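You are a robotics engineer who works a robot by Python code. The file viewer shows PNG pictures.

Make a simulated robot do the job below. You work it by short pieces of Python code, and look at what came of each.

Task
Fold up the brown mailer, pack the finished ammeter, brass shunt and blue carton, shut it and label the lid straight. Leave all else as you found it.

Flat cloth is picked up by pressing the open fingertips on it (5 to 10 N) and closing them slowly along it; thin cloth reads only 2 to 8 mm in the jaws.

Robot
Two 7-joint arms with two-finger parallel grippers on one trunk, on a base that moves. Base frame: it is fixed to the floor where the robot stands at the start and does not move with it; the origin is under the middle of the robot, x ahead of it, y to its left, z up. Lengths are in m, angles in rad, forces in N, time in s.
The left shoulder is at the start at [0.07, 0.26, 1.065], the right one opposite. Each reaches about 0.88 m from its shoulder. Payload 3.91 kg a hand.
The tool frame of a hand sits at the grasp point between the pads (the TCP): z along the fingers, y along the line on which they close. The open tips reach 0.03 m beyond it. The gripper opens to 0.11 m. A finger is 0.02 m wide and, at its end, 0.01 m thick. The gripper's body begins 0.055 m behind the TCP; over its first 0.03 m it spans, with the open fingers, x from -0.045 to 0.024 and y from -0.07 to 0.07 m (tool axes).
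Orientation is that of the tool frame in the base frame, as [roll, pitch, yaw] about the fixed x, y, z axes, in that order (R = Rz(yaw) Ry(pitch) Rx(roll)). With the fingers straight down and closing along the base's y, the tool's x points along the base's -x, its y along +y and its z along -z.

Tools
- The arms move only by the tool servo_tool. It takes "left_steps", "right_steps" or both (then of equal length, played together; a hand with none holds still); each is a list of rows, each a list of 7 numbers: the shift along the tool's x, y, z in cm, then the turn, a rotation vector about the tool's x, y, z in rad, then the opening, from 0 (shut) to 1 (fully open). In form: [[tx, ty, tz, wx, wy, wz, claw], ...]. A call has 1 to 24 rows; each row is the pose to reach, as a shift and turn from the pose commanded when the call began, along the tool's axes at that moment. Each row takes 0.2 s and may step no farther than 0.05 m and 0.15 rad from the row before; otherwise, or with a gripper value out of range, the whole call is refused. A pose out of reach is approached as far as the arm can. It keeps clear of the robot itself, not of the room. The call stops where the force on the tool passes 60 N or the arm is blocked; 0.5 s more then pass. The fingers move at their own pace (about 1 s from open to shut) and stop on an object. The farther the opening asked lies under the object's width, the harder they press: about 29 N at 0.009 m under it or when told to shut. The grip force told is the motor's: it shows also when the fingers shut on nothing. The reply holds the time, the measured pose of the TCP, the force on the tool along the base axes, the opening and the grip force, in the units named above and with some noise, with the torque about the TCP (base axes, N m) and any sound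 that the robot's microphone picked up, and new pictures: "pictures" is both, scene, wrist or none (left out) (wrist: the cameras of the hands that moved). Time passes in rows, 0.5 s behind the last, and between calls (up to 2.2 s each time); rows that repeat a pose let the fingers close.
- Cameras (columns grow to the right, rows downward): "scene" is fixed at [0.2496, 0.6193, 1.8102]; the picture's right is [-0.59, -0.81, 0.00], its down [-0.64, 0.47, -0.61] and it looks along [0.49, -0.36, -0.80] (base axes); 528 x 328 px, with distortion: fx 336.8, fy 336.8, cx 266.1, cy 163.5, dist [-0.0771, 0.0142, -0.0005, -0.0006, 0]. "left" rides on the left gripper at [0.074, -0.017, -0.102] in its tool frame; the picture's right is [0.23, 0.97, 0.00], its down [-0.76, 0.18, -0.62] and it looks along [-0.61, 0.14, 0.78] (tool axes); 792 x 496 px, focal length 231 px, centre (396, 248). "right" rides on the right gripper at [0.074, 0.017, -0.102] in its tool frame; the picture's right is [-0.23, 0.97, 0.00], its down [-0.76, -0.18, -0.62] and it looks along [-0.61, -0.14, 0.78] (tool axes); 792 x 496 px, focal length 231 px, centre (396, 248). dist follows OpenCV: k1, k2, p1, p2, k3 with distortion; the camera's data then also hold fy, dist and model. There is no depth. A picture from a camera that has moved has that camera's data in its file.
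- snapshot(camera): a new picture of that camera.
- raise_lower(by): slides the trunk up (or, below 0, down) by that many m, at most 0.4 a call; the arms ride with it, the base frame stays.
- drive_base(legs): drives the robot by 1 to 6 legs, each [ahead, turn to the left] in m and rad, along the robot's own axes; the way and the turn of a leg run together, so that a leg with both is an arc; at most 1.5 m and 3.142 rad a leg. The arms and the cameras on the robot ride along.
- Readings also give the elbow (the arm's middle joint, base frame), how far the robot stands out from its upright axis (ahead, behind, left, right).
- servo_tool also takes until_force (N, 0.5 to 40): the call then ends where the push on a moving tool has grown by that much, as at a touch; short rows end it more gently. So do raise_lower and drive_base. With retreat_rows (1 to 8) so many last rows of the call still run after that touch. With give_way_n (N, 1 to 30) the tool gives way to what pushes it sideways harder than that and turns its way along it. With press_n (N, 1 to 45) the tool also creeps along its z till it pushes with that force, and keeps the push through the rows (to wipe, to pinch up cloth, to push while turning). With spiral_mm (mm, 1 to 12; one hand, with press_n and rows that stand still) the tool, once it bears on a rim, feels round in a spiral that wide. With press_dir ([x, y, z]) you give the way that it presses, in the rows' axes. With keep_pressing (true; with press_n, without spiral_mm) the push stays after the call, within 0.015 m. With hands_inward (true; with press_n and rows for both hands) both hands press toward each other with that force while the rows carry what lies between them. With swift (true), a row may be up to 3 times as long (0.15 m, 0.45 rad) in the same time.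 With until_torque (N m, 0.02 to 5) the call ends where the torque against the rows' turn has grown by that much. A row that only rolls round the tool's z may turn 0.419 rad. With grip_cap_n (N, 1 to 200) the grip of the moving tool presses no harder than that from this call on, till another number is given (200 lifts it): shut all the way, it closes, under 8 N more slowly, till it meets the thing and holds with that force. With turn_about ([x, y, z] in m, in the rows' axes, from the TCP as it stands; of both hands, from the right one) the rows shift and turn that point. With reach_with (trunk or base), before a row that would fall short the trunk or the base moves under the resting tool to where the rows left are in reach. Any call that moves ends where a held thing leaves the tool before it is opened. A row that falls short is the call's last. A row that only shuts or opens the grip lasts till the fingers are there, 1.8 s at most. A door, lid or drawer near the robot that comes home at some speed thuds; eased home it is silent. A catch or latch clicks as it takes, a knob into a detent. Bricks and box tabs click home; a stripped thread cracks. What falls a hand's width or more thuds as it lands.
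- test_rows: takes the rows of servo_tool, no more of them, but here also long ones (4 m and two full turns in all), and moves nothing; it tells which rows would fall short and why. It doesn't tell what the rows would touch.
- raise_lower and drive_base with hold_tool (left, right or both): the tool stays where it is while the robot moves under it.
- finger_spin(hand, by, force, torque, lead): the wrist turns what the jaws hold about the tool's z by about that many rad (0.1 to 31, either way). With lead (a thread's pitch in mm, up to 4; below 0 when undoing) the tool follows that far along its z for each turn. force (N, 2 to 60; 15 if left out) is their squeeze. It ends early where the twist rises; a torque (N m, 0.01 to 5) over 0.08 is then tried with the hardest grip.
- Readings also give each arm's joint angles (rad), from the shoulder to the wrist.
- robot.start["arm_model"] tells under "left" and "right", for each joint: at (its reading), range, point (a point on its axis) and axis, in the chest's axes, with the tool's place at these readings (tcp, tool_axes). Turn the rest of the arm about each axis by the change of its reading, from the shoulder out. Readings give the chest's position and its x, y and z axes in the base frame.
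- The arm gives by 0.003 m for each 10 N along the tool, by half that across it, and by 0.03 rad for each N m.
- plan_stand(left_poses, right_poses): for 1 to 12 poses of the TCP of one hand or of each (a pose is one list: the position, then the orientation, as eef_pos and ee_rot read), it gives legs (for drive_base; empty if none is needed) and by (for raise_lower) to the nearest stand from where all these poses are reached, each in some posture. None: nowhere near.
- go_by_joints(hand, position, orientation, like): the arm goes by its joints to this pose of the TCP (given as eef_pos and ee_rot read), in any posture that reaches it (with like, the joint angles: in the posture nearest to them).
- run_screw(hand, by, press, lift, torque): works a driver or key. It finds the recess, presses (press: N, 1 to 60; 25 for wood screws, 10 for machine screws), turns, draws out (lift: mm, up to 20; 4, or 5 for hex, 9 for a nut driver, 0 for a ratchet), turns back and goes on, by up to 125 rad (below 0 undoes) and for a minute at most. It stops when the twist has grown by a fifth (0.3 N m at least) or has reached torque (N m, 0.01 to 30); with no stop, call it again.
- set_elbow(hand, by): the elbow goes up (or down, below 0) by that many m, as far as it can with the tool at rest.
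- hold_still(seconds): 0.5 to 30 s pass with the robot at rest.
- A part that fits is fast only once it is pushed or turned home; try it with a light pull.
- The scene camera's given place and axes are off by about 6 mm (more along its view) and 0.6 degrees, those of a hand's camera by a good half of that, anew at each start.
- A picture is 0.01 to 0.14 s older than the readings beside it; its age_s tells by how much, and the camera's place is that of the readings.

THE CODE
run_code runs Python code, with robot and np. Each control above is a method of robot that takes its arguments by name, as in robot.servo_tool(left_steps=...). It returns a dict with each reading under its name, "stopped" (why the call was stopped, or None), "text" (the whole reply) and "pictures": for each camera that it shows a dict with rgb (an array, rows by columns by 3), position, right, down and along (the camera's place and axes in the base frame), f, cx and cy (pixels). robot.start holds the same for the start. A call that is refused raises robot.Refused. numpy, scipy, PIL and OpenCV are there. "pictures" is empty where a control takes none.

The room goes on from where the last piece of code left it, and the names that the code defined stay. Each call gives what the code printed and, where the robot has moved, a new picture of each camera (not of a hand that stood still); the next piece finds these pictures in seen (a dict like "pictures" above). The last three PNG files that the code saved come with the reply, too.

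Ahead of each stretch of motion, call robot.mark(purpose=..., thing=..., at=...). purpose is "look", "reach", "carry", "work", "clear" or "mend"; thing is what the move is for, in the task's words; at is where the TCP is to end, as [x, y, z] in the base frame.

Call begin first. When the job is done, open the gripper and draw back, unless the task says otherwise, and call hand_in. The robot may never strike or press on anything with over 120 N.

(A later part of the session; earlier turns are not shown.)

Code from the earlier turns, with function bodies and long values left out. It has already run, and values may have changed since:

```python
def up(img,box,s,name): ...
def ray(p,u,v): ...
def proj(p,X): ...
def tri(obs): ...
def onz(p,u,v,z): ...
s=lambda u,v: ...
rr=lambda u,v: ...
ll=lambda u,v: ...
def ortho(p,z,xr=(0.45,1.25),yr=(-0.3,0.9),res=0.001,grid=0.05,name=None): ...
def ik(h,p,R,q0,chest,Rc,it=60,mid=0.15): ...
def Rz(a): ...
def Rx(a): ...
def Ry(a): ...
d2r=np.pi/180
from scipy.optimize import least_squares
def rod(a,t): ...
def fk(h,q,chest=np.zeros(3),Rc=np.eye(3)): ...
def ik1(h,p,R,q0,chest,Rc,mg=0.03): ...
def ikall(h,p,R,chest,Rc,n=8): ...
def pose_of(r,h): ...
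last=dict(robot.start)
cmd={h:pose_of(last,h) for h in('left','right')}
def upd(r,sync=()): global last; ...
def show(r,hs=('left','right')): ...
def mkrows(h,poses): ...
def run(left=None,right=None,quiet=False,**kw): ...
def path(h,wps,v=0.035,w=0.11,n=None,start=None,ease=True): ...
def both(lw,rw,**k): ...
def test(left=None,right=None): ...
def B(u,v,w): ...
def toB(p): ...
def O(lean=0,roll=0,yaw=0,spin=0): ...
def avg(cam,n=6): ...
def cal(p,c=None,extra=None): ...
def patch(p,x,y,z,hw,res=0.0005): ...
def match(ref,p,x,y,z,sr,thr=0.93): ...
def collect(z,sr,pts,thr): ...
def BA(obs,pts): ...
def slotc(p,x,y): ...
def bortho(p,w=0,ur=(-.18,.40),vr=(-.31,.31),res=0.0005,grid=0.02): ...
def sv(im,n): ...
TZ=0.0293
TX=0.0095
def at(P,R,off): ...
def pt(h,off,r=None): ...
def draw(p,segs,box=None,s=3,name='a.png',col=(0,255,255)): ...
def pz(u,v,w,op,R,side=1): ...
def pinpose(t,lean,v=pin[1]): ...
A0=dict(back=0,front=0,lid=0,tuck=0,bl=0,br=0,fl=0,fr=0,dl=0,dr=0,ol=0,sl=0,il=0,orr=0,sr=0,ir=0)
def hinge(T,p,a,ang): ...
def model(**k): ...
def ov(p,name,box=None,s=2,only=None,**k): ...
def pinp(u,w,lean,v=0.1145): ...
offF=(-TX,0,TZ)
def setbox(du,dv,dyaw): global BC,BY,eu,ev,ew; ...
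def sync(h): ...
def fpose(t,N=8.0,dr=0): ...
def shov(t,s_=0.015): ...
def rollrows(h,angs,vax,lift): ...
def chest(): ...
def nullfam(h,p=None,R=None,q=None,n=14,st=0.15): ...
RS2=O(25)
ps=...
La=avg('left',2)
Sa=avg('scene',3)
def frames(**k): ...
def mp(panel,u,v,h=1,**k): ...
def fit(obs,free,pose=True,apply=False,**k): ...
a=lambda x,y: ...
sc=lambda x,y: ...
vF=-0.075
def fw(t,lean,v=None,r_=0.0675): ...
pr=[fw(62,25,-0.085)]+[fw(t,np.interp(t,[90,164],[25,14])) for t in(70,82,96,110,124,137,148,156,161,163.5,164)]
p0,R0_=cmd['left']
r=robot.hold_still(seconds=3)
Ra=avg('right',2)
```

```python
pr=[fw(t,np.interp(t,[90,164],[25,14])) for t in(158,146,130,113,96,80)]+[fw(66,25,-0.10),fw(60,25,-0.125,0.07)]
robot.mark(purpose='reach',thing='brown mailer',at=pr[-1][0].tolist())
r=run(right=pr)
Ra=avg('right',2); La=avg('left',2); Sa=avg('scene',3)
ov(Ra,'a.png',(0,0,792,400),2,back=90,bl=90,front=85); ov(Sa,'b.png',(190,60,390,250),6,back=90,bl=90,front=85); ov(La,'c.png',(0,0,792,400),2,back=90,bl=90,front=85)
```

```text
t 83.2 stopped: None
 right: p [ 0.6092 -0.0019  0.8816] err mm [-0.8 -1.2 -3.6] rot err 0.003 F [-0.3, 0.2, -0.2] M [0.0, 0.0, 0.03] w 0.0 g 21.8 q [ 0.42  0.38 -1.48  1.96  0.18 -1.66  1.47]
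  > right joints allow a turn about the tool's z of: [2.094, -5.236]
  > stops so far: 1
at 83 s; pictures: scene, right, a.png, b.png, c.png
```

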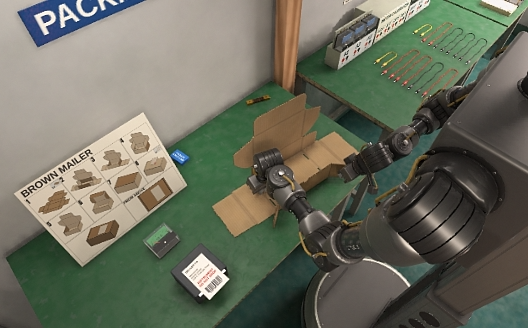

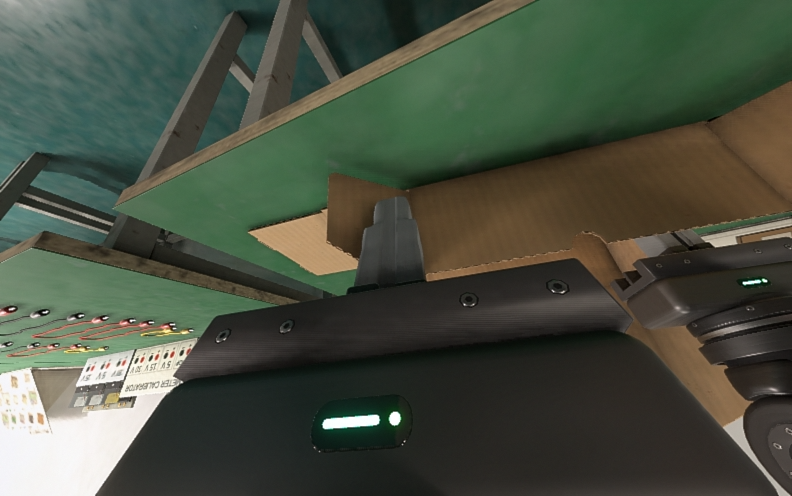

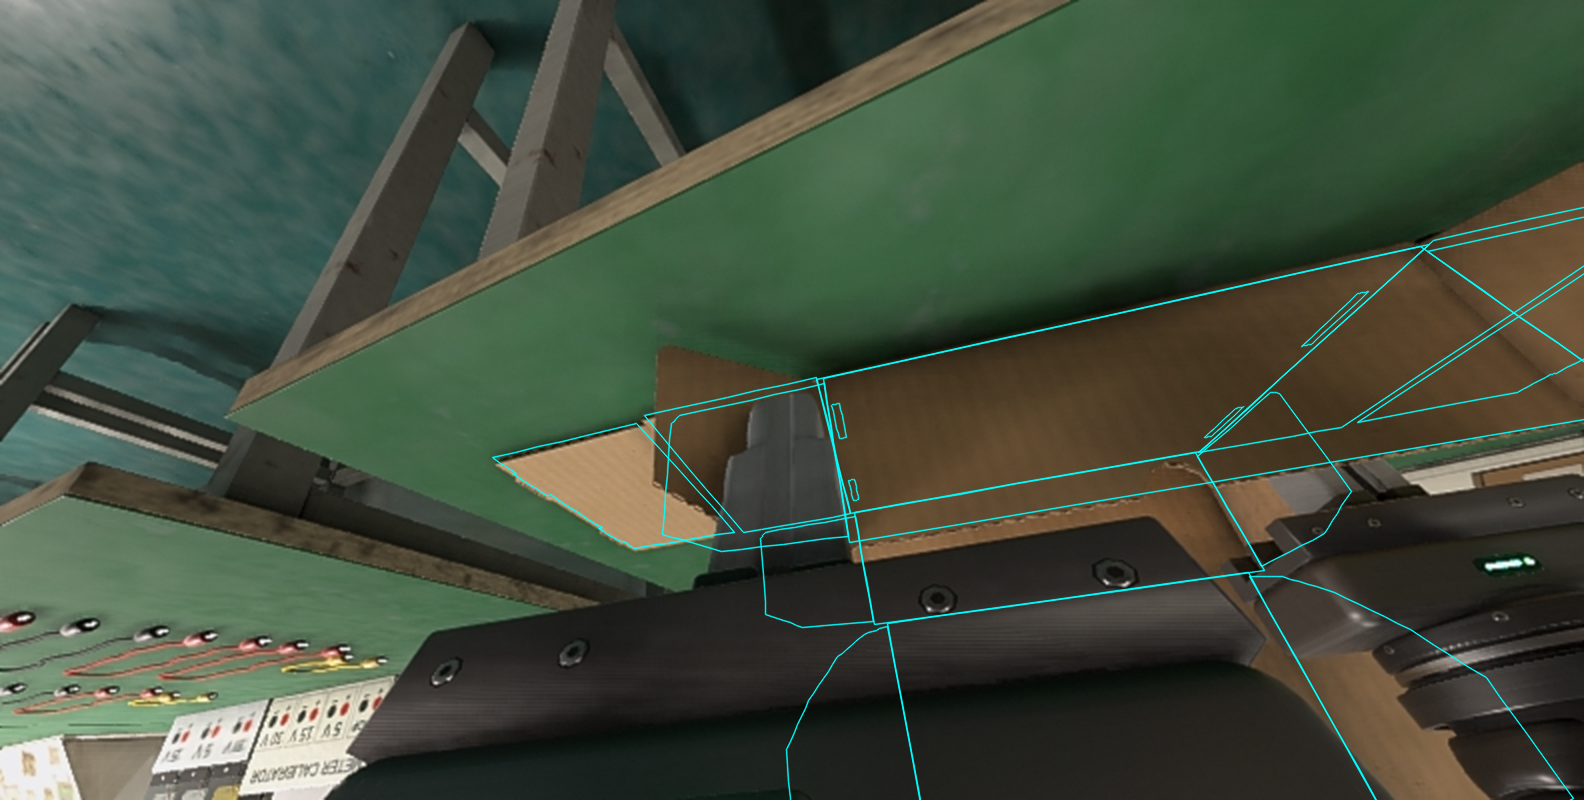

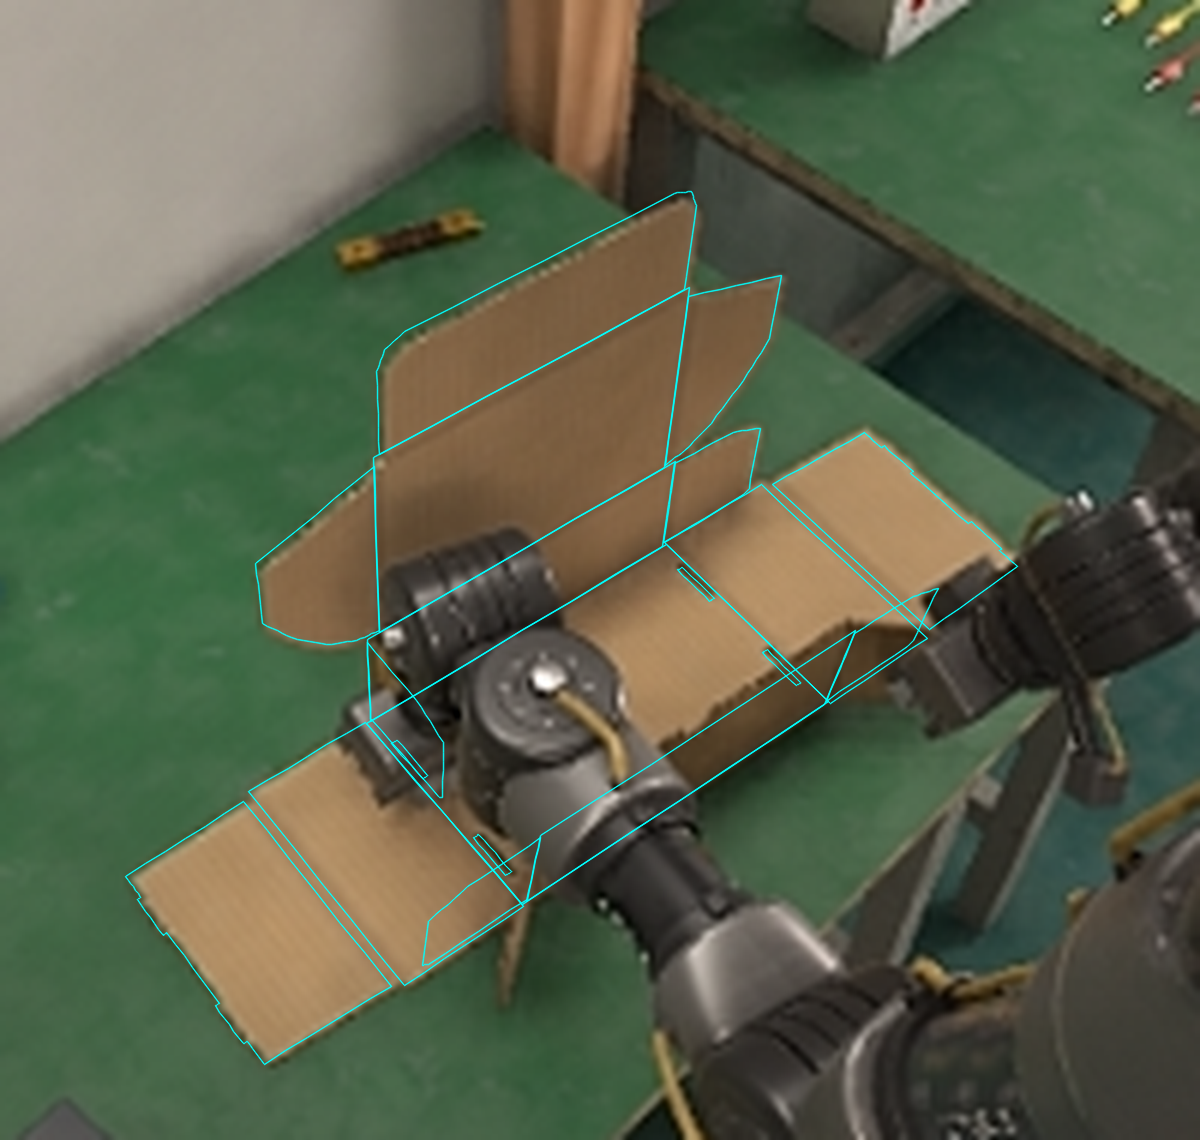

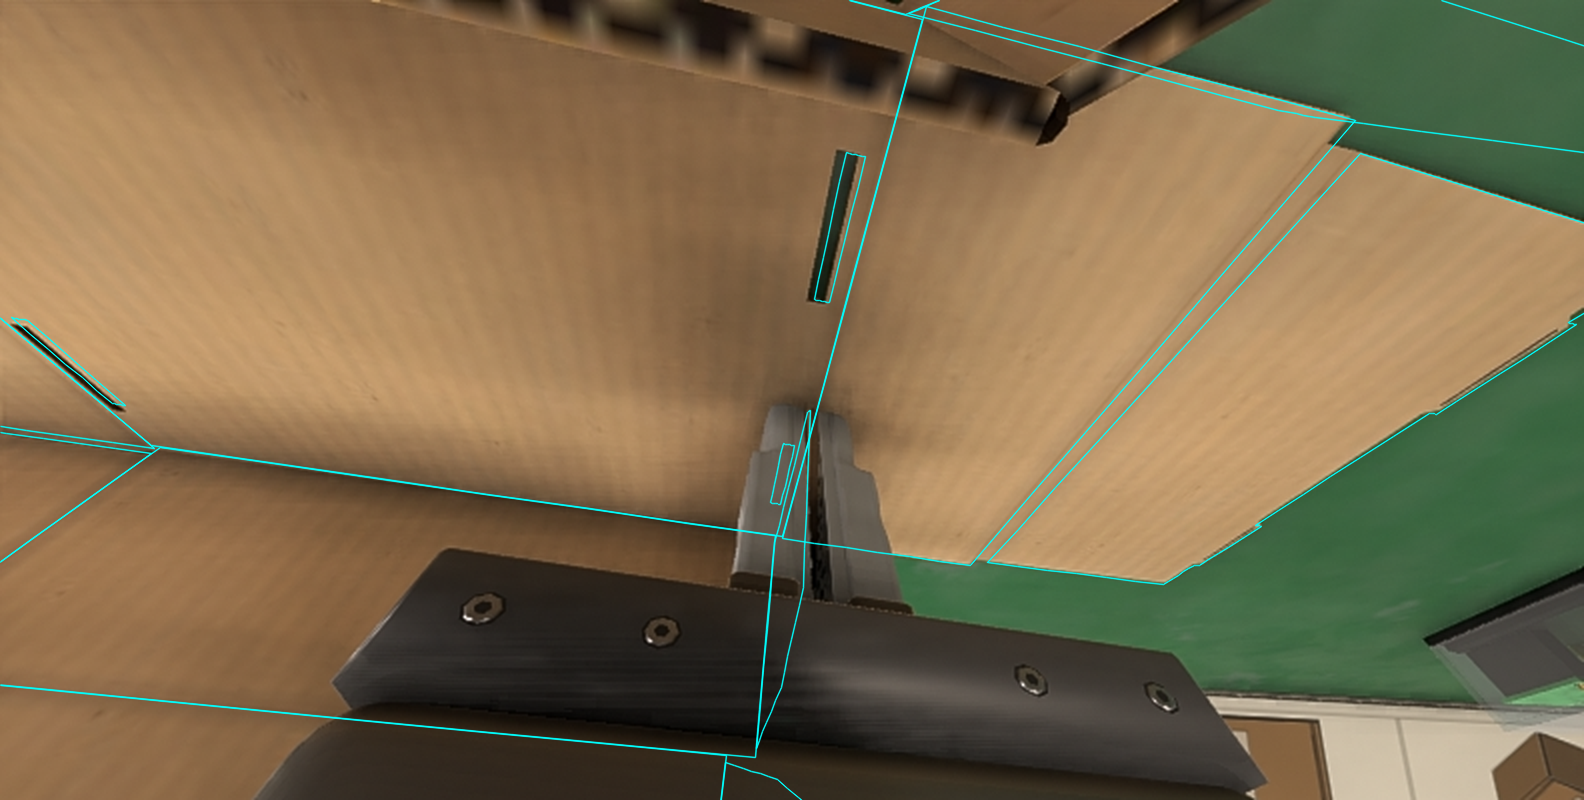

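```python
ang=fit([(Ra,'ir',-71.5,-289.5,*a(493,460)),(Ra,'ir',71.5,-289.5,*a(635,549)),(Ra,'fr',-142,-188,*a(654,482)),(Ra,'fr',-84,-188,*a(657,356)),(La,'front',-159,115,*a(1055,115)),
 (La,'base',-56,112,*a(848,152)),(La,'base',-25,112,*a(818,301)),(La,'base',25,-112,*a(15,322)),(La,'base',56,-112,*a(120,409)),(La,'il',71.5,289.5,*a(1165,582)),(Sa,'fl',-142,188,*sc(506,1003)),(Sa,'tuck',387,-86,*sc(684,198))],['front','fr','fl','lid'],front=92,fr=-35,fl=-45,back=90,apply=True)
ST=dict(back=90,bl=90,**ang); ov(Ra,'a.png',(0,0,792,400),2,**ST); print(pt('right',offF))
```

```text
du,dv,dyaw [ 0.46 -1.04  0.28] {'front': np.float64(90.2), 'fr': np.float64(-38.8), 'fl': np.float64(-43.4), 'lid': np.float64(1.7)} res [ 0.2  0.2 -0.1  0.2 -2.3  1.9 -0.5 -2.4  0.1 -0.1  0.8  0.4 -0.2 -0.5  2.4 -0.1 -0.5 -1.2 -0.5  0.8  1.1 -7.1 -0.1  0.2]
[-0.1147 -0.1247  0.0568]
at 83 s; pictures: a.png
```

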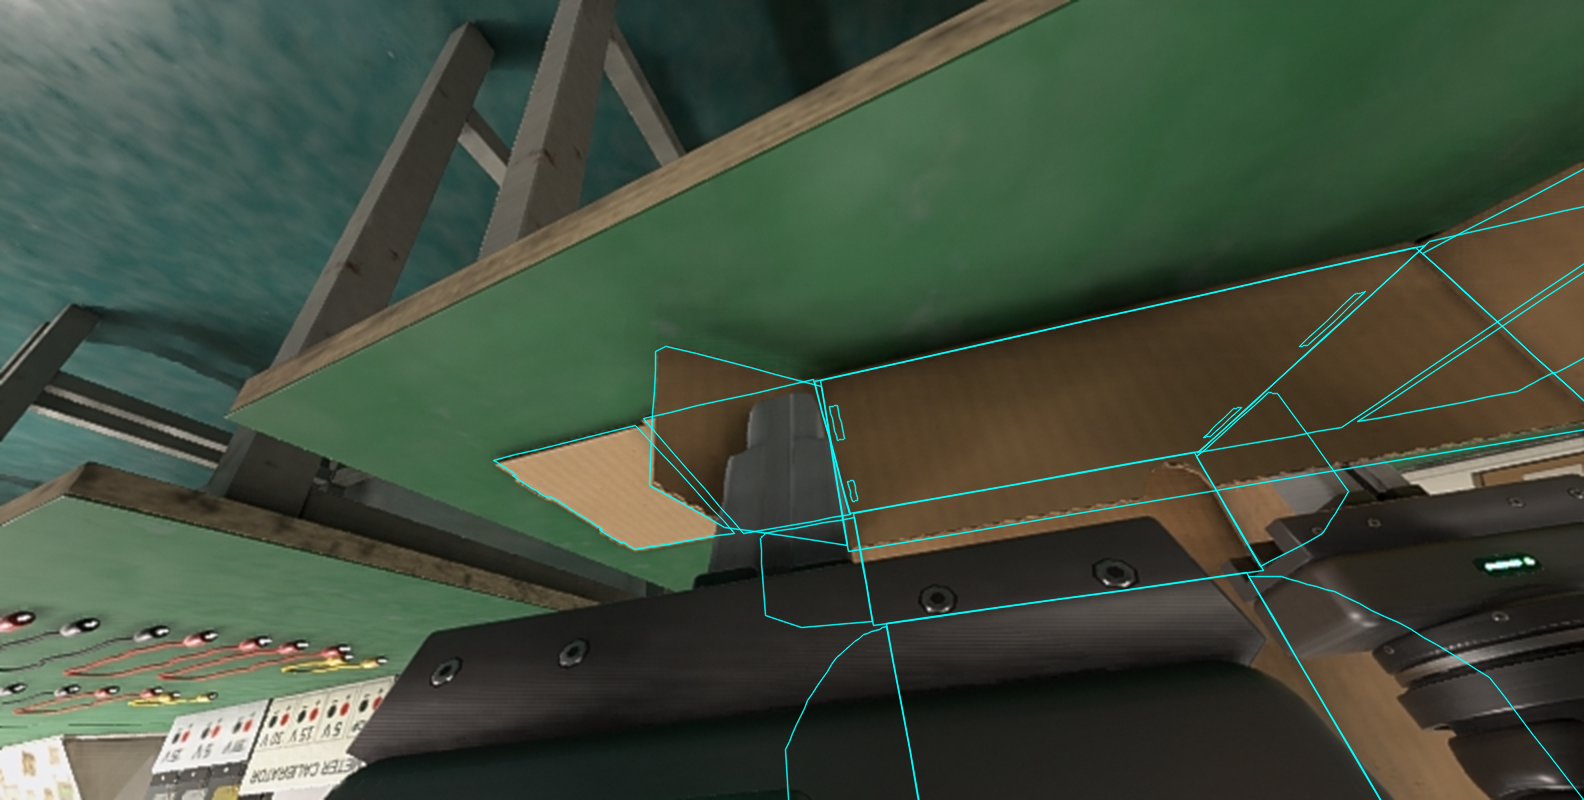

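```python
sync('right'); offC=(0,0,TZ)
def tp(u,v,w,R,c=0.): return (at(B(u,v,w),R,offC),R,c)
def fe(psi,lean,r_=0.052,w=0.018,s_=-1): return tp(-0.0765+r_*np.sin(psi*d2r),s_*(0.115+r_*np.cos(psi*d2r)),w,O(lean))
pr=[tp(-0.126,-0.131,0.04,O(20))]+[fe(-62,14,0.054,0.026)]+[fe(p_,np.interp(p_,[-40,90,150],[10,8,0])) for p_ in(-45,-22,2,26,50,74,98,120,138,149,153,153,153,153)]
back=[fe(p_,np.interp(p_,[-40,90,150],[10,8,0]),w=w_) for p_,w_ in((140,.02),(115,.024),(88,.03))]+[tp(-0.025,-0.145,0.036,O(8,7)),tp(-0.015,-0.175,0.042,O(8,14)),tp(0.0,-0.198,0.045,O(7,21))]
test(right=pr+back)
robot.mark(purpose='work',thing='brown mailer',at=pr[-1][0].tolist())
r=run(right=pr)
Ra=avg('right',2); La=avg('left',2); sv(Ra['rgb'],'a.png'); sv(La['rgb'],'b.png')
```

```text
right hand would fall short: row 21, 22 (row 21: the arm would meet the robot's body; short by 0.012 m and 0.035 rad; another posture of the arm reaches the last pose; with reach_with the robot looks for a place from which the rows are in reach)
t 86.5 stopped: None
 right: p [0.6934 0.0542 0.852 ] err mm [1.4 0.2 2.4] rot err 0.003 F [1.1, 0.5, 0.9] M [-0.02, -0.07, 0.01] w 0.0 g 21.8 q [ 0.2  -0.12 -0.58  1.46  0.16 -1.7   0.59]
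  > right joints allow a turn about the tool's z of: [1.571, -1.047]
  > stops so far: 1
at 87 s; pictures: scene, right, a.png, b.png
```

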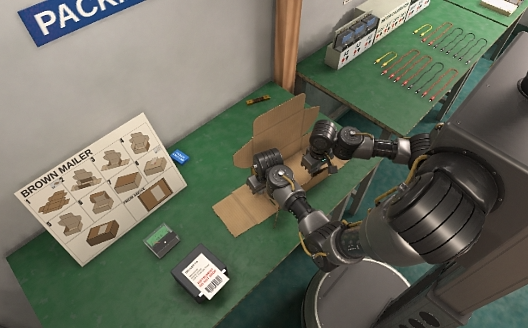

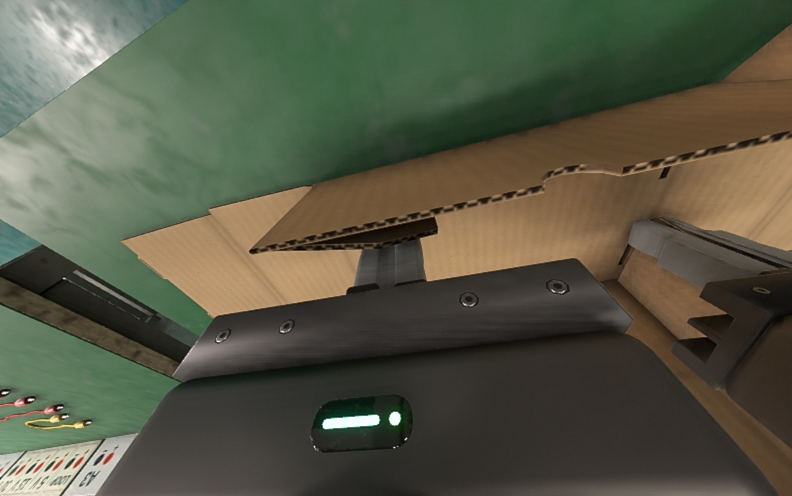

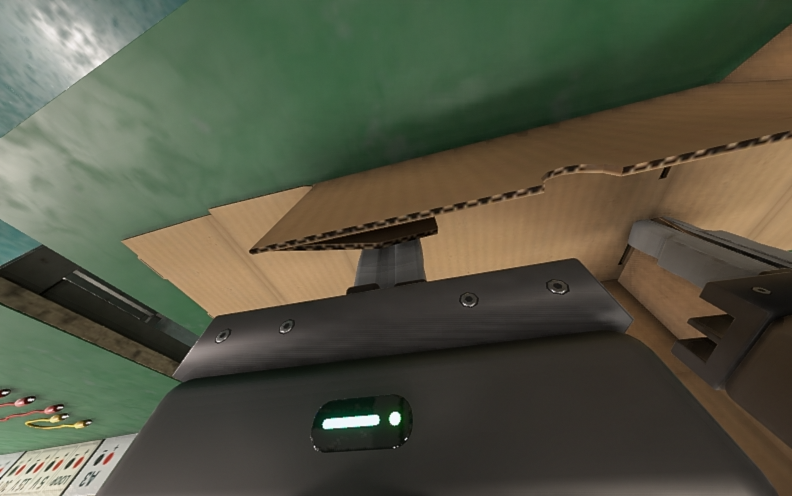

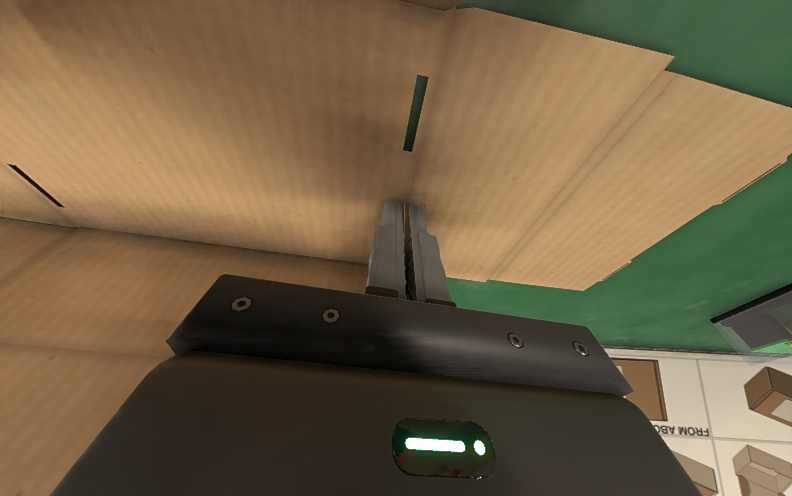

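```python
fit([(Ra,'front',-159,-115,251,251),(Ra,'front',-159,-10,543,187),(Ra,'front',-159,10,621,171),(Ra,'fr',-154,-163,381,246),(Ra,'fr',-142,-188,437,232)],['front','fr'],pose=False,front=85,fr=165,back=90)
for q_,e_ in nullfam('right',n=8,st=0.3): print(q_.round(2),e_.round(3))
def be(psi,lean,roll,r_=0.055,w=0.038): return tp(0.0765-r_*np.sin(psi*d2r),-(0.115+r_*np.cos(psi*d2r)),w,O(lean,roll))
sweep=[be(p_,np.interp(p_,[-15,30,150],[0,5,20]),45) for p_ in(-14,10,35,60,85,110,135,154)]
for ln in(8,18):
    b0=[fe(p_,l_,w=w_) for p_,w_,l_ in((140,.02,2),(115,.024,ln*0.6),(88,.03,ln))]
    wp=[tp(-0.015,-0.17,0.042,O(ln,15)),tp(0.05,-0.212,0.045,O(5,40)),tp(0.092,-0.207,0.04,O(0,45)),tp(0.094,-0.175,0.038,O(0,45))]
    test(right=b0+path('right',wp,start=b0[-1])+sweep)
```

```text
du,dv,dyaw [ 0.   -0.01  0.01] {'front': np.float64(84.9), 'fr': np.float64(165.9)} res [-2.9 -0.2 10.4  1.7  5.4  2.8 -1.3  0.3  3.3  0.3]
[ 0.39 -0.21 -0.2   1.14 -1.62 -1.68  2.04] [ 0.519 -0.115  1.065]
[ 0.33 -0.21 -0.18  1.21 -1.44 -1.71  1.84] [ 0.501 -0.116  1.057]
[ 0.29 -0.21 -0.2   1.29 -1.23 -1.71  1.64] [ 0.487 -0.12   1.05 ]
[ 0.25 -0.19 -0.25  1.35 -1.01 -1.71  1.45] [ 0.475 -0.126  1.044]
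[ 0.23 -0.18 -0.3   1.39 -0.78 -1.7   1.27] [ 0.466 -0.133  1.04 ]
[ 0.21 -0.16 -0.37  1.43 -0.55 -1.7   1.1 ] [ 0.46  -0.139  1.037]
[ 0.2  -0.14 -0.43  1.45 -0.32 -1.7   0.93] [ 0.456 -0.144  1.035]
[ 0.2  -0.13 -0.51  1.46 -0.08 -1.7   0.76] [ 0.456 -0.147  1.034]
[ 0.2  -0.12 -0.58  1.46  0.16 -1.7   0.59] [ 0.458 -0.149  1.034]
[ 0.22 -0.11 -0.64  1.44  0.39 -1.7   0.42] [ 0.462 -0.148  1.035]
[ 0.24 -0.11 -0.71  1.42  0.63 -1.7   0.25] [ 0.468 -0.145  1.038]
[ 0.27 -0.12 -0.76  1.38  0.86 -1.71  0.07] [ 0.476 -0.139  1.041]
[ 0.3  -0.14 -0.81  1.33  1.08 -1.71 -0.11] [ 0.483 -0.13   1.046]
[ 0.33 -0.17 -0.83  1.26  1.3  -1.71 -0.3 ] [ 0.491 -0.118  1.052]
[ 0.36 -0.2  -0.83  1.19  1.5  -1.71 -0.5 ] [ 0.497 -0.104  1.059]
[ 0.37 -0.25 -0.77  1.12  1.66 -1.66 -0.7 ] [ 0.499 -0.085  1.067]
[ 0.36 -0.32 -0.64  1.09  1.71 -1.55 -0.84] [ 0.492 -0.066  1.073]
right hand would fall short: row 6, 7, 8, 9, 10, 11, 12, 13, 14, 15, 16, 17, 18, 19, 20, 21 (row 6: the arm would meet the robot's body; short by 0.006 m and 0.035 rad; another posture of the arm reaches the last pose; with reach_with the robot looks for a place from which the rows are in reach)
right hand would fall short: row 7 (row 7: the arm would meet the robot's body; short by 0.012 m and 0.07 rad; another posture of the arm reaches the last pose; with reach_with the robot looks for a place from which the rows are in reach)
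at 87 s; pictures: scene
```

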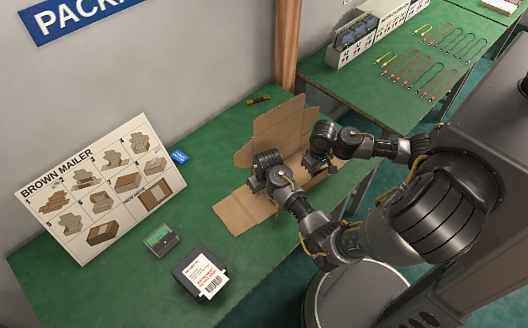

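```python
for ln,l2,rl in((22,20,15),(28,25,20),(25,15,5),(30,30,25)):
    b0=[fe(p_,l_,w=w_) for p_,w_,l_ in((142,.02,5),(120,.024,12),(92,.03,19))]
    wp=[tp(-0.015,-0.17,0.042,O(ln,rl)),tp(0.05,-0.212,0.045,O(l2,40)),tp(0.092,-0.207,0.04,O(3,45)),tp(0.094,-0.175,0.038,O(0,45))]
    pp=path('right',wp,start=b0[-1]); print(len(pp),end=' ')
    test(right=b0+pp+sweep)
```

```text
12 every row is in reach
13 every row is in reach
13 every row is in reach
14 every row is in reach
at 87 s; pictures: scene
```

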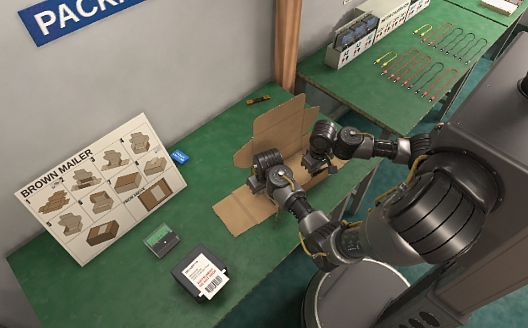

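```python
ln,l2,rl=24,20,14
b0=[fe(p_,l_,w=w_) for p_,w_,l_ in((142,.02,5),(120,.024,12),(92,.03,19))]
wp=[tp(-0.015,-0.17,0.042,O(ln,rl)),tp(0.05,-0.212,0.045,O(l2,40)),tp(0.092,-0.207,0.04,O(3,45)),tp(0.094,-0.175,0.038,O(0,45))]
pp=b0+path('right',wp,start=b0[-1])
robot.mark(purpose='reach',thing='brown mailer',at=pp[-1][0].tolist())
r=run(right=pp)
Ra=avg('right',2); La=avg('left',2); Sa=avg('scene',3)
ST.update(fr=90)
ov(Ra,'a.png',(0,0,792,400),2,**ST); ov(Sa,'b.png',(230,90,390,230),8,**ST)
```

```text
t 90.5 stopped: None
 right: p [ 0.8401 -0.0736  0.8619] err mm [ 1.2 -0.6  0.9] rot err 0.002 F [0.8, -0.5, -0.1] M [0.01, -0.01, 0.03] w 0.0 g 22.4 q [ 0.59  0.21  0.08  0.66 -1.37 -0.63  1.2 ]
  > right joints allow a turn about the tool's z of: [2.793, -5.76]
  > stops so far: 1
at 91 s; pictures: scene, right, a.png, b.png
```

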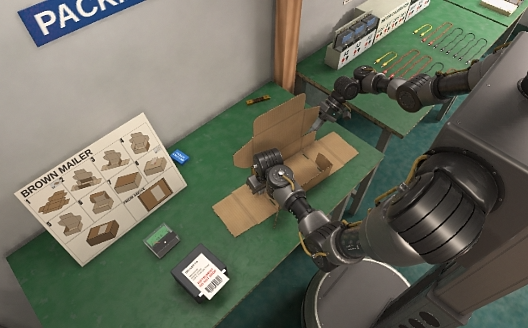

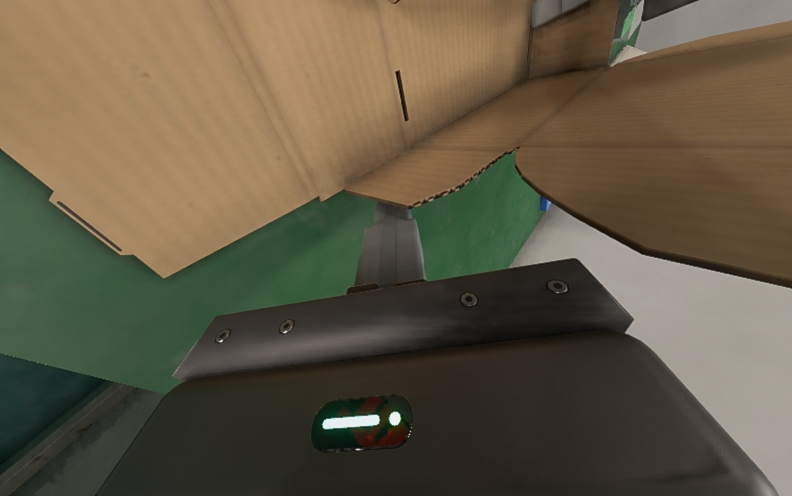

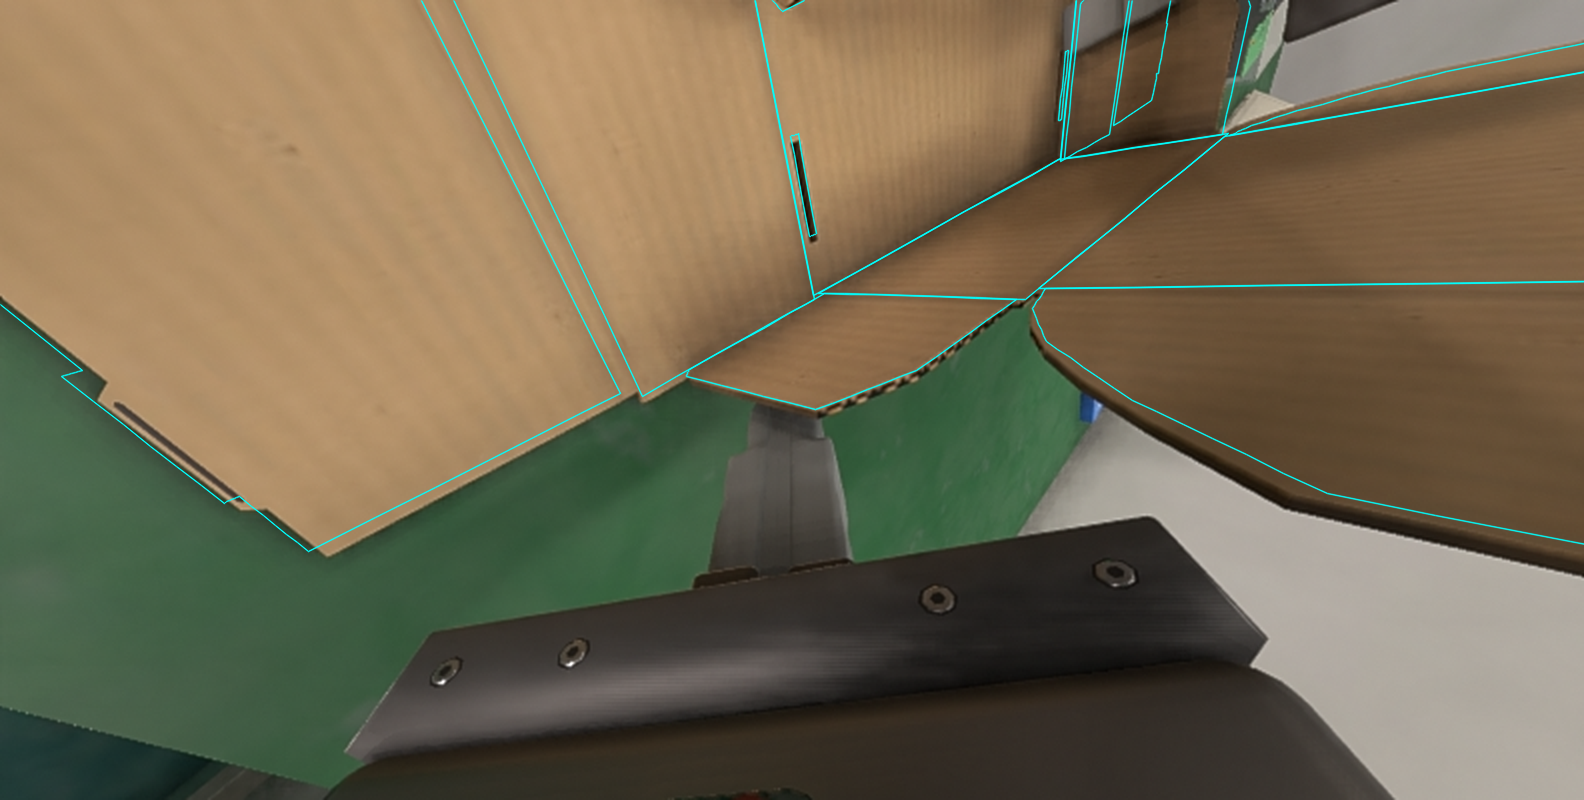

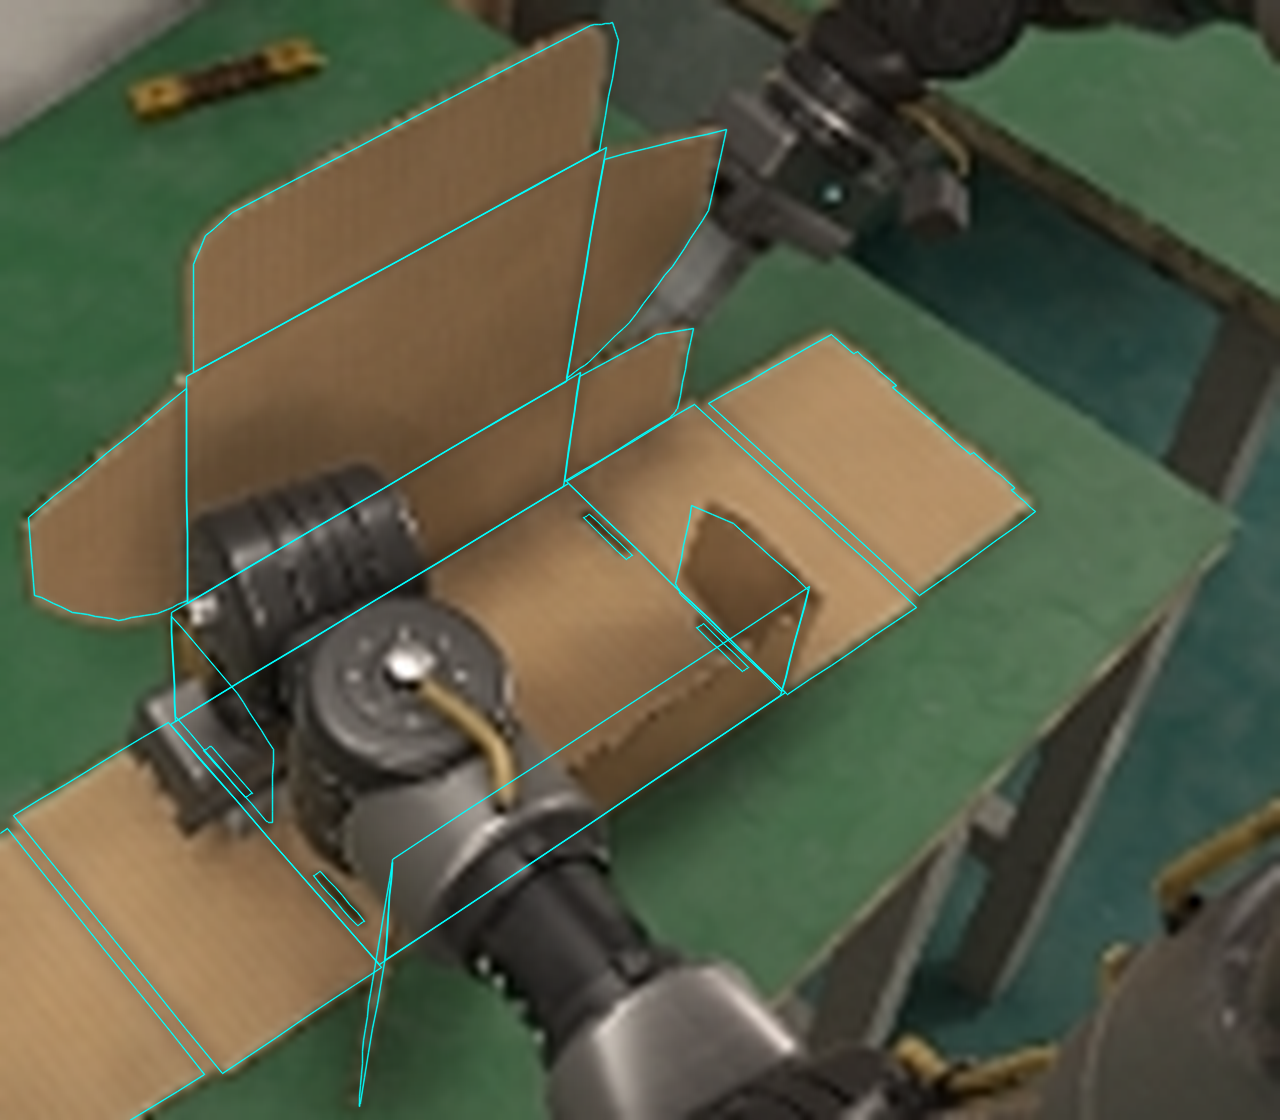

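```python
sweep=[be(p_,np.interp(p_,[-15,30,150],[0,5,20]),45) for p_ in(-10,10,32,54,76,98,120,139,152,158,158,158,158)]
robot.mark(purpose='work',thing='brown mailer',at=sweep[-1][0].tolist())
r=run(right=sweep)
Ra=avg('right',2); La=avg('left',2); Sa=avg('scene',3)
ST.update(br=168,front=86)
ov(Ra,'a.png',(0,0,792,400),2,**ST); ov(La,'b.png',(0,0,500,400),3,**ST)
```

```text
t 93.2 stopped: None
 right: p [0.7902 0.0402 0.8622] err mm [-0.5  1.   2.5] rot err 0.005 F [-0.2, 0.0, -0.6] M [-0.01, -0.01, -0.01] w 0.0 g 21.9 q [ 0.19  0.04 -0.12  1.36 -0.84 -0.67  1.27]
  > right joints allow a turn about the tool's z of: [0.873, -5.76]
  > stops so far: 1
at 93 s; pictures: scene, right, a.png, b.png
```

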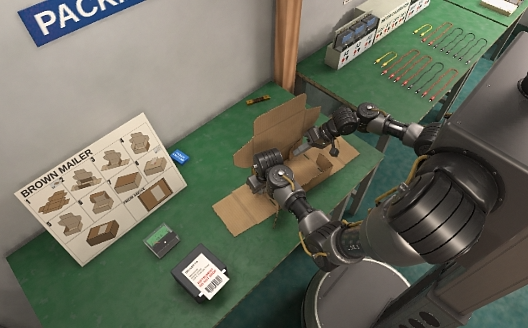

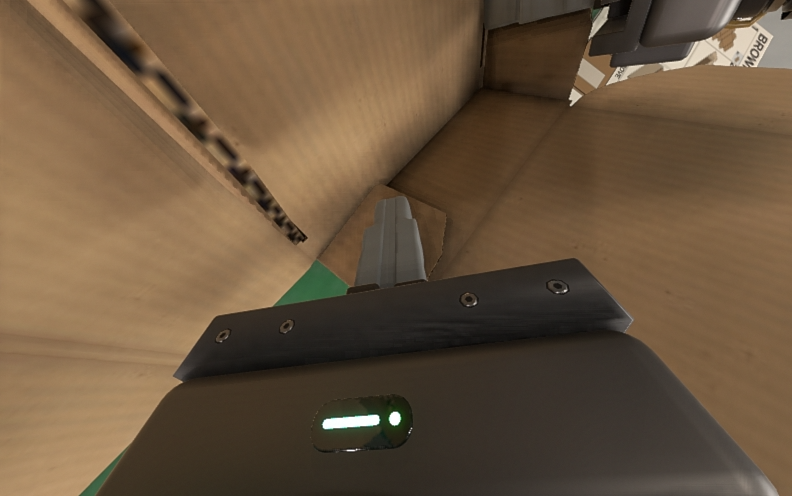

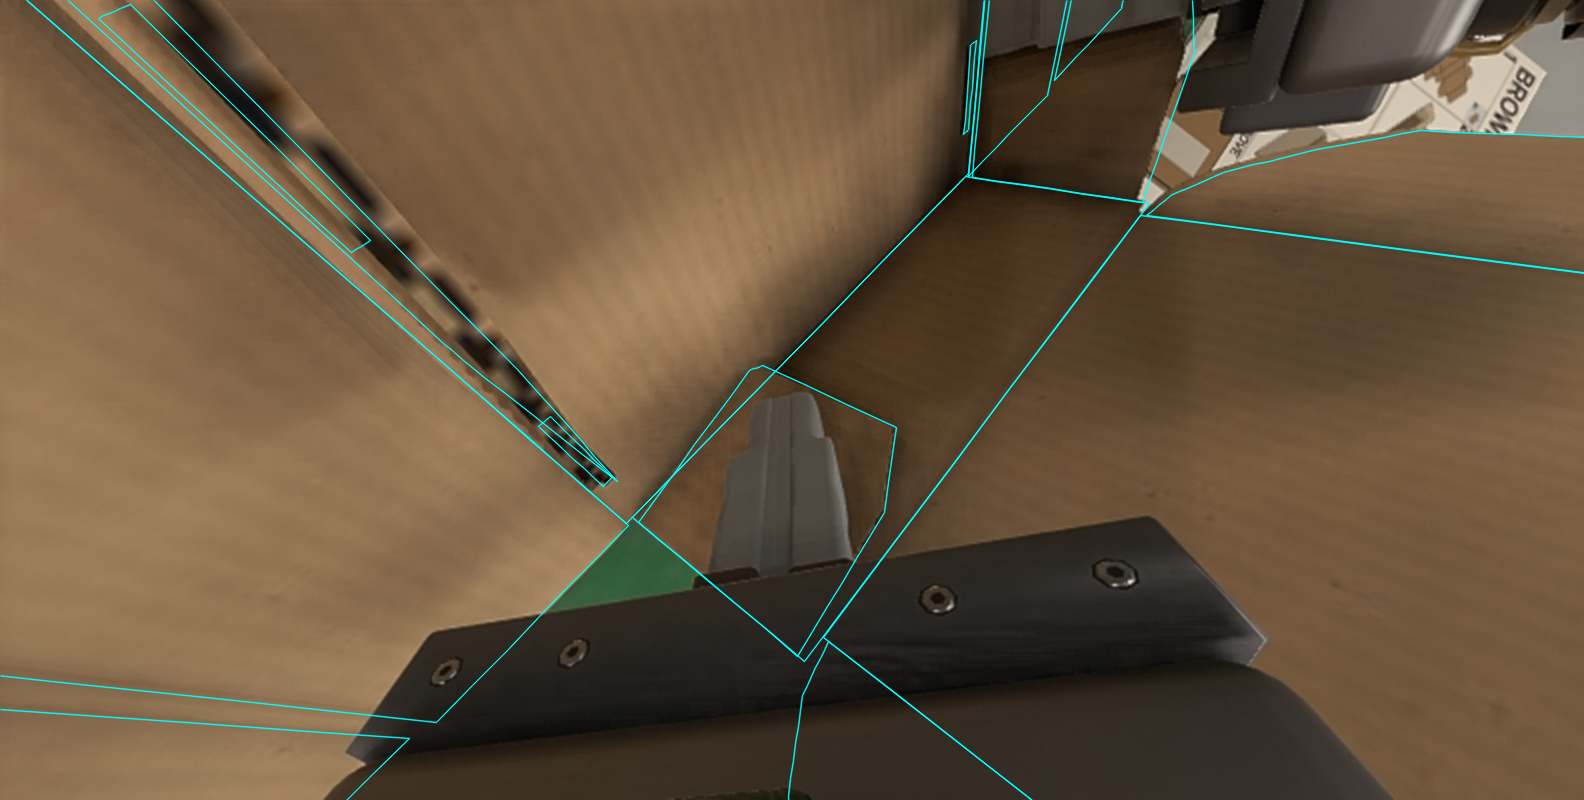

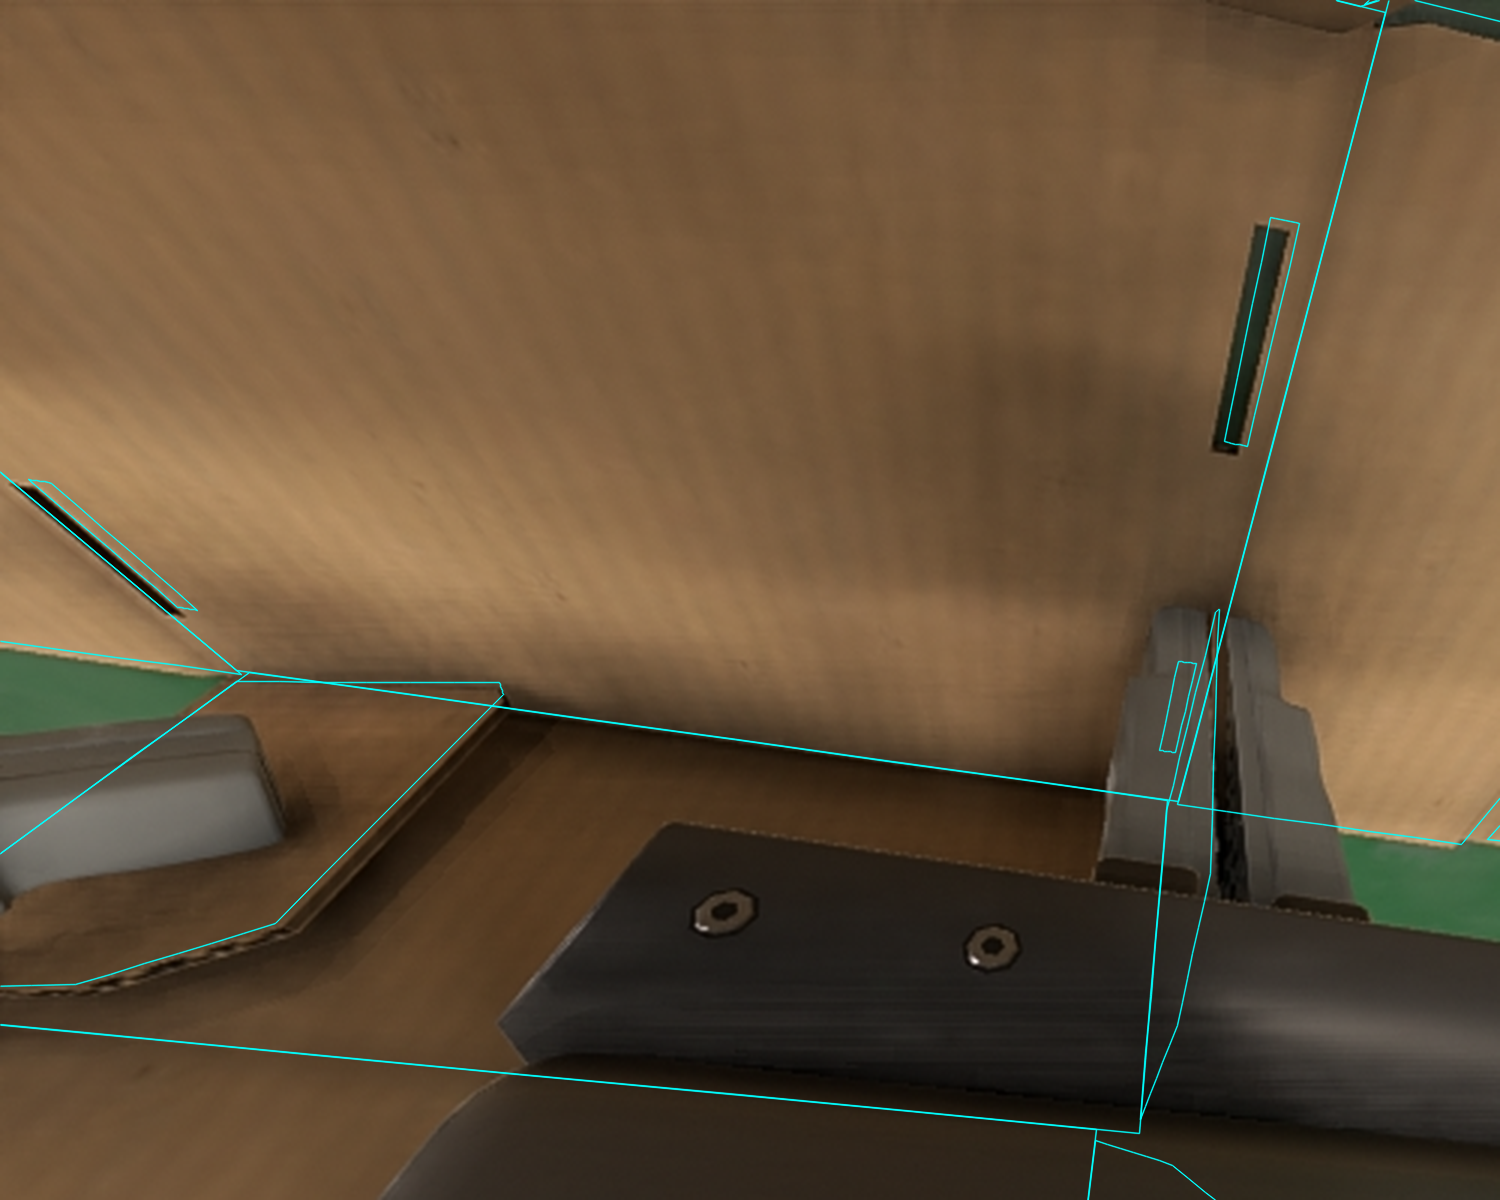

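```python
sync('right')
def lidp(t,r_=0.095,v=-0.07,R=None,gap=0.010):
    a=t*d2r; return tp(0.0765+r_*np.sin(a)-gap*np.cos(a),v,0.0835+r_*np.cos(a)+gap*np.sin(a),R)
wp=[tp(0.03,-0.07,0.055,O(24,42)),tp(0.025,-0.08,0.10,O(35,36)),lidp(-4,R=O(48,28)),lidp(25,R=O(48,25)),lidp(51,R=O(45,25))]
p1=path('right',wp)
wp2=[lidp(15,R=O(42,30),v=-0.09),tp(0.03,-0.16,0.15,O(30,40)),tp(0.0,-0.27,0.08,O(15,50)),tp(-0.005,-0.312,0.03,O(12,52))]
p2=path('right',wp2,start=p1[-1])
print(len(p1),len(p2)); test(right=p1+p2)
def sidekey(alpha,thi,s_,rho=None,op=None,rA=None,u=-0.005,lean=12,sd=-1):
    a,t=alpha*d2r,thi*d2r; m=(a+t)/2
    H2=0.0835*np.array([np.cos(a),np.sin(a)])+0.006*np.array([np.cos(m),np.sin(m)])+[0,0.001]
    n=np.array([np.sin(t),-np.cos(t)]); Pb=H2+s_*np.array([np.cos(t),np.sin(t)])+0.0015*n
    if rA is not None:
        Pa=rA*np.array([np.cos(a),np.sin(a)])+0.0015*np.array([np.sin(a),-np.cos(a)])+[0,0.001]
        d=Pb-Pa; rho=np.degrees(np.arctan2(d[1],-d[0])); op=np.linalg.norm(d)
    e=np.array([-np.cos(rho*d2r),np.sin(rho*d2r)])
    backc=0.008 if e@n<0 else 0.0     # B's back corner leads
    if rA is not None: op-=backc
    C=Pb-e*(op/2+backc)
    return tp(u,sd*(0.118+C[0]),C[1],O(lean,-sd*rho),op/0.11),rho,op
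KS=[(25,45,.066,55,0.0,None),(40,70,.060,62,0.02,None),(55,95,.053,70,0.045,None),(70,120,.050,None,None,.062),(88,145,.053,None,None,.060),(90,175,.056,None,None,.056),(90,205,.058,None,None,.048),(90,230,.058,None,None,.038),(90,250,.058,None,None,.0295)]
ks=[sidekey(*k) for k in KS]; print([(round(k[1]),round(k[2],3)) for k in ks])
p3=path('right',[tp(-0.005,-0.278,0.018,O(12,52))]+[k[0] for k in ks],start=p2[-1]); print(len(p3))
test(right=p1[::3]+p2[::3]+p3[::2])
```

```text
10 12
every row is in reach
[(55, 0.0), (62, 0.02), (70, 0.045), (76, np.float64(0.073)), (53, np.float64(0.076)), (32, np.float64(0.072)), (15, np.float64(0.062)), (5, np.float64(0.046)), (2, np.float64(0.029))]
22
every row is in reach
at 93 s; pictures: scene
```

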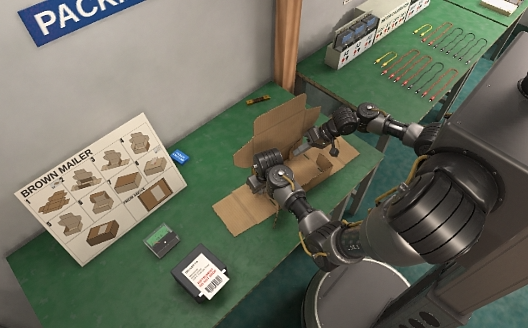

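```python
robot.mark(purpose='work',thing='brown mailer',at=p1[-1][0].tolist())
r=run(right=p1,pictures='scene'); Sb=r['pictures']['scene']; Sb['cam']='scene'
robot.mark(purpose='reach',thing='brown mailer',at=p2[-1][0].tolist())
r=run(right=p2)
Ra=avg('right',2); La=avg('left',2); Sa=avg('scene',3)
ST.update(br=90,lid=-12)
ov(Ra,'a.png',(0,0,792,400),2,**ST); ov(Sa,'b.png',(210,70,390,230),7,**ST); ov(Sb,'c.png',(210,70,390,230),5,**{**ST,'lid':-50})
```

```text
t 95.6 stopped: None
 right: p [0.8677 0.0431 0.9718] err mm [-0.5 -0.9 -0.3] rot err 0.005 F [-3.4, -1.1, -0.4] M [0.0, 0.07, -0.01] w 0.0 g 22.5 q [ 0.23 -0.06 -0.43  1.63  0.21 -0.99  0.56]
  > right joints allow a turn about the tool's z of: [0.175, -6.283]
  > stops so far: 1
t 99.3 stopped: None
 right: p [ 0.7341 -0.2136  0.8482] err mm [ 0.2 -1.7 -1.7] rot err 0.006 F [0.1, -0.3, -0.1] M [-0.03, 0.02, -0.03] w 0.0 g 22.8 q [ 0.15  0.78 -0.53  1.37 -0.82  0.2   1.66]
  > right joints allow a turn about the tool's z of: [1.745, -5.236]
  > stops so far: 1
at 99 s; pictures: scene, right, a.png, b.png, c.png
```

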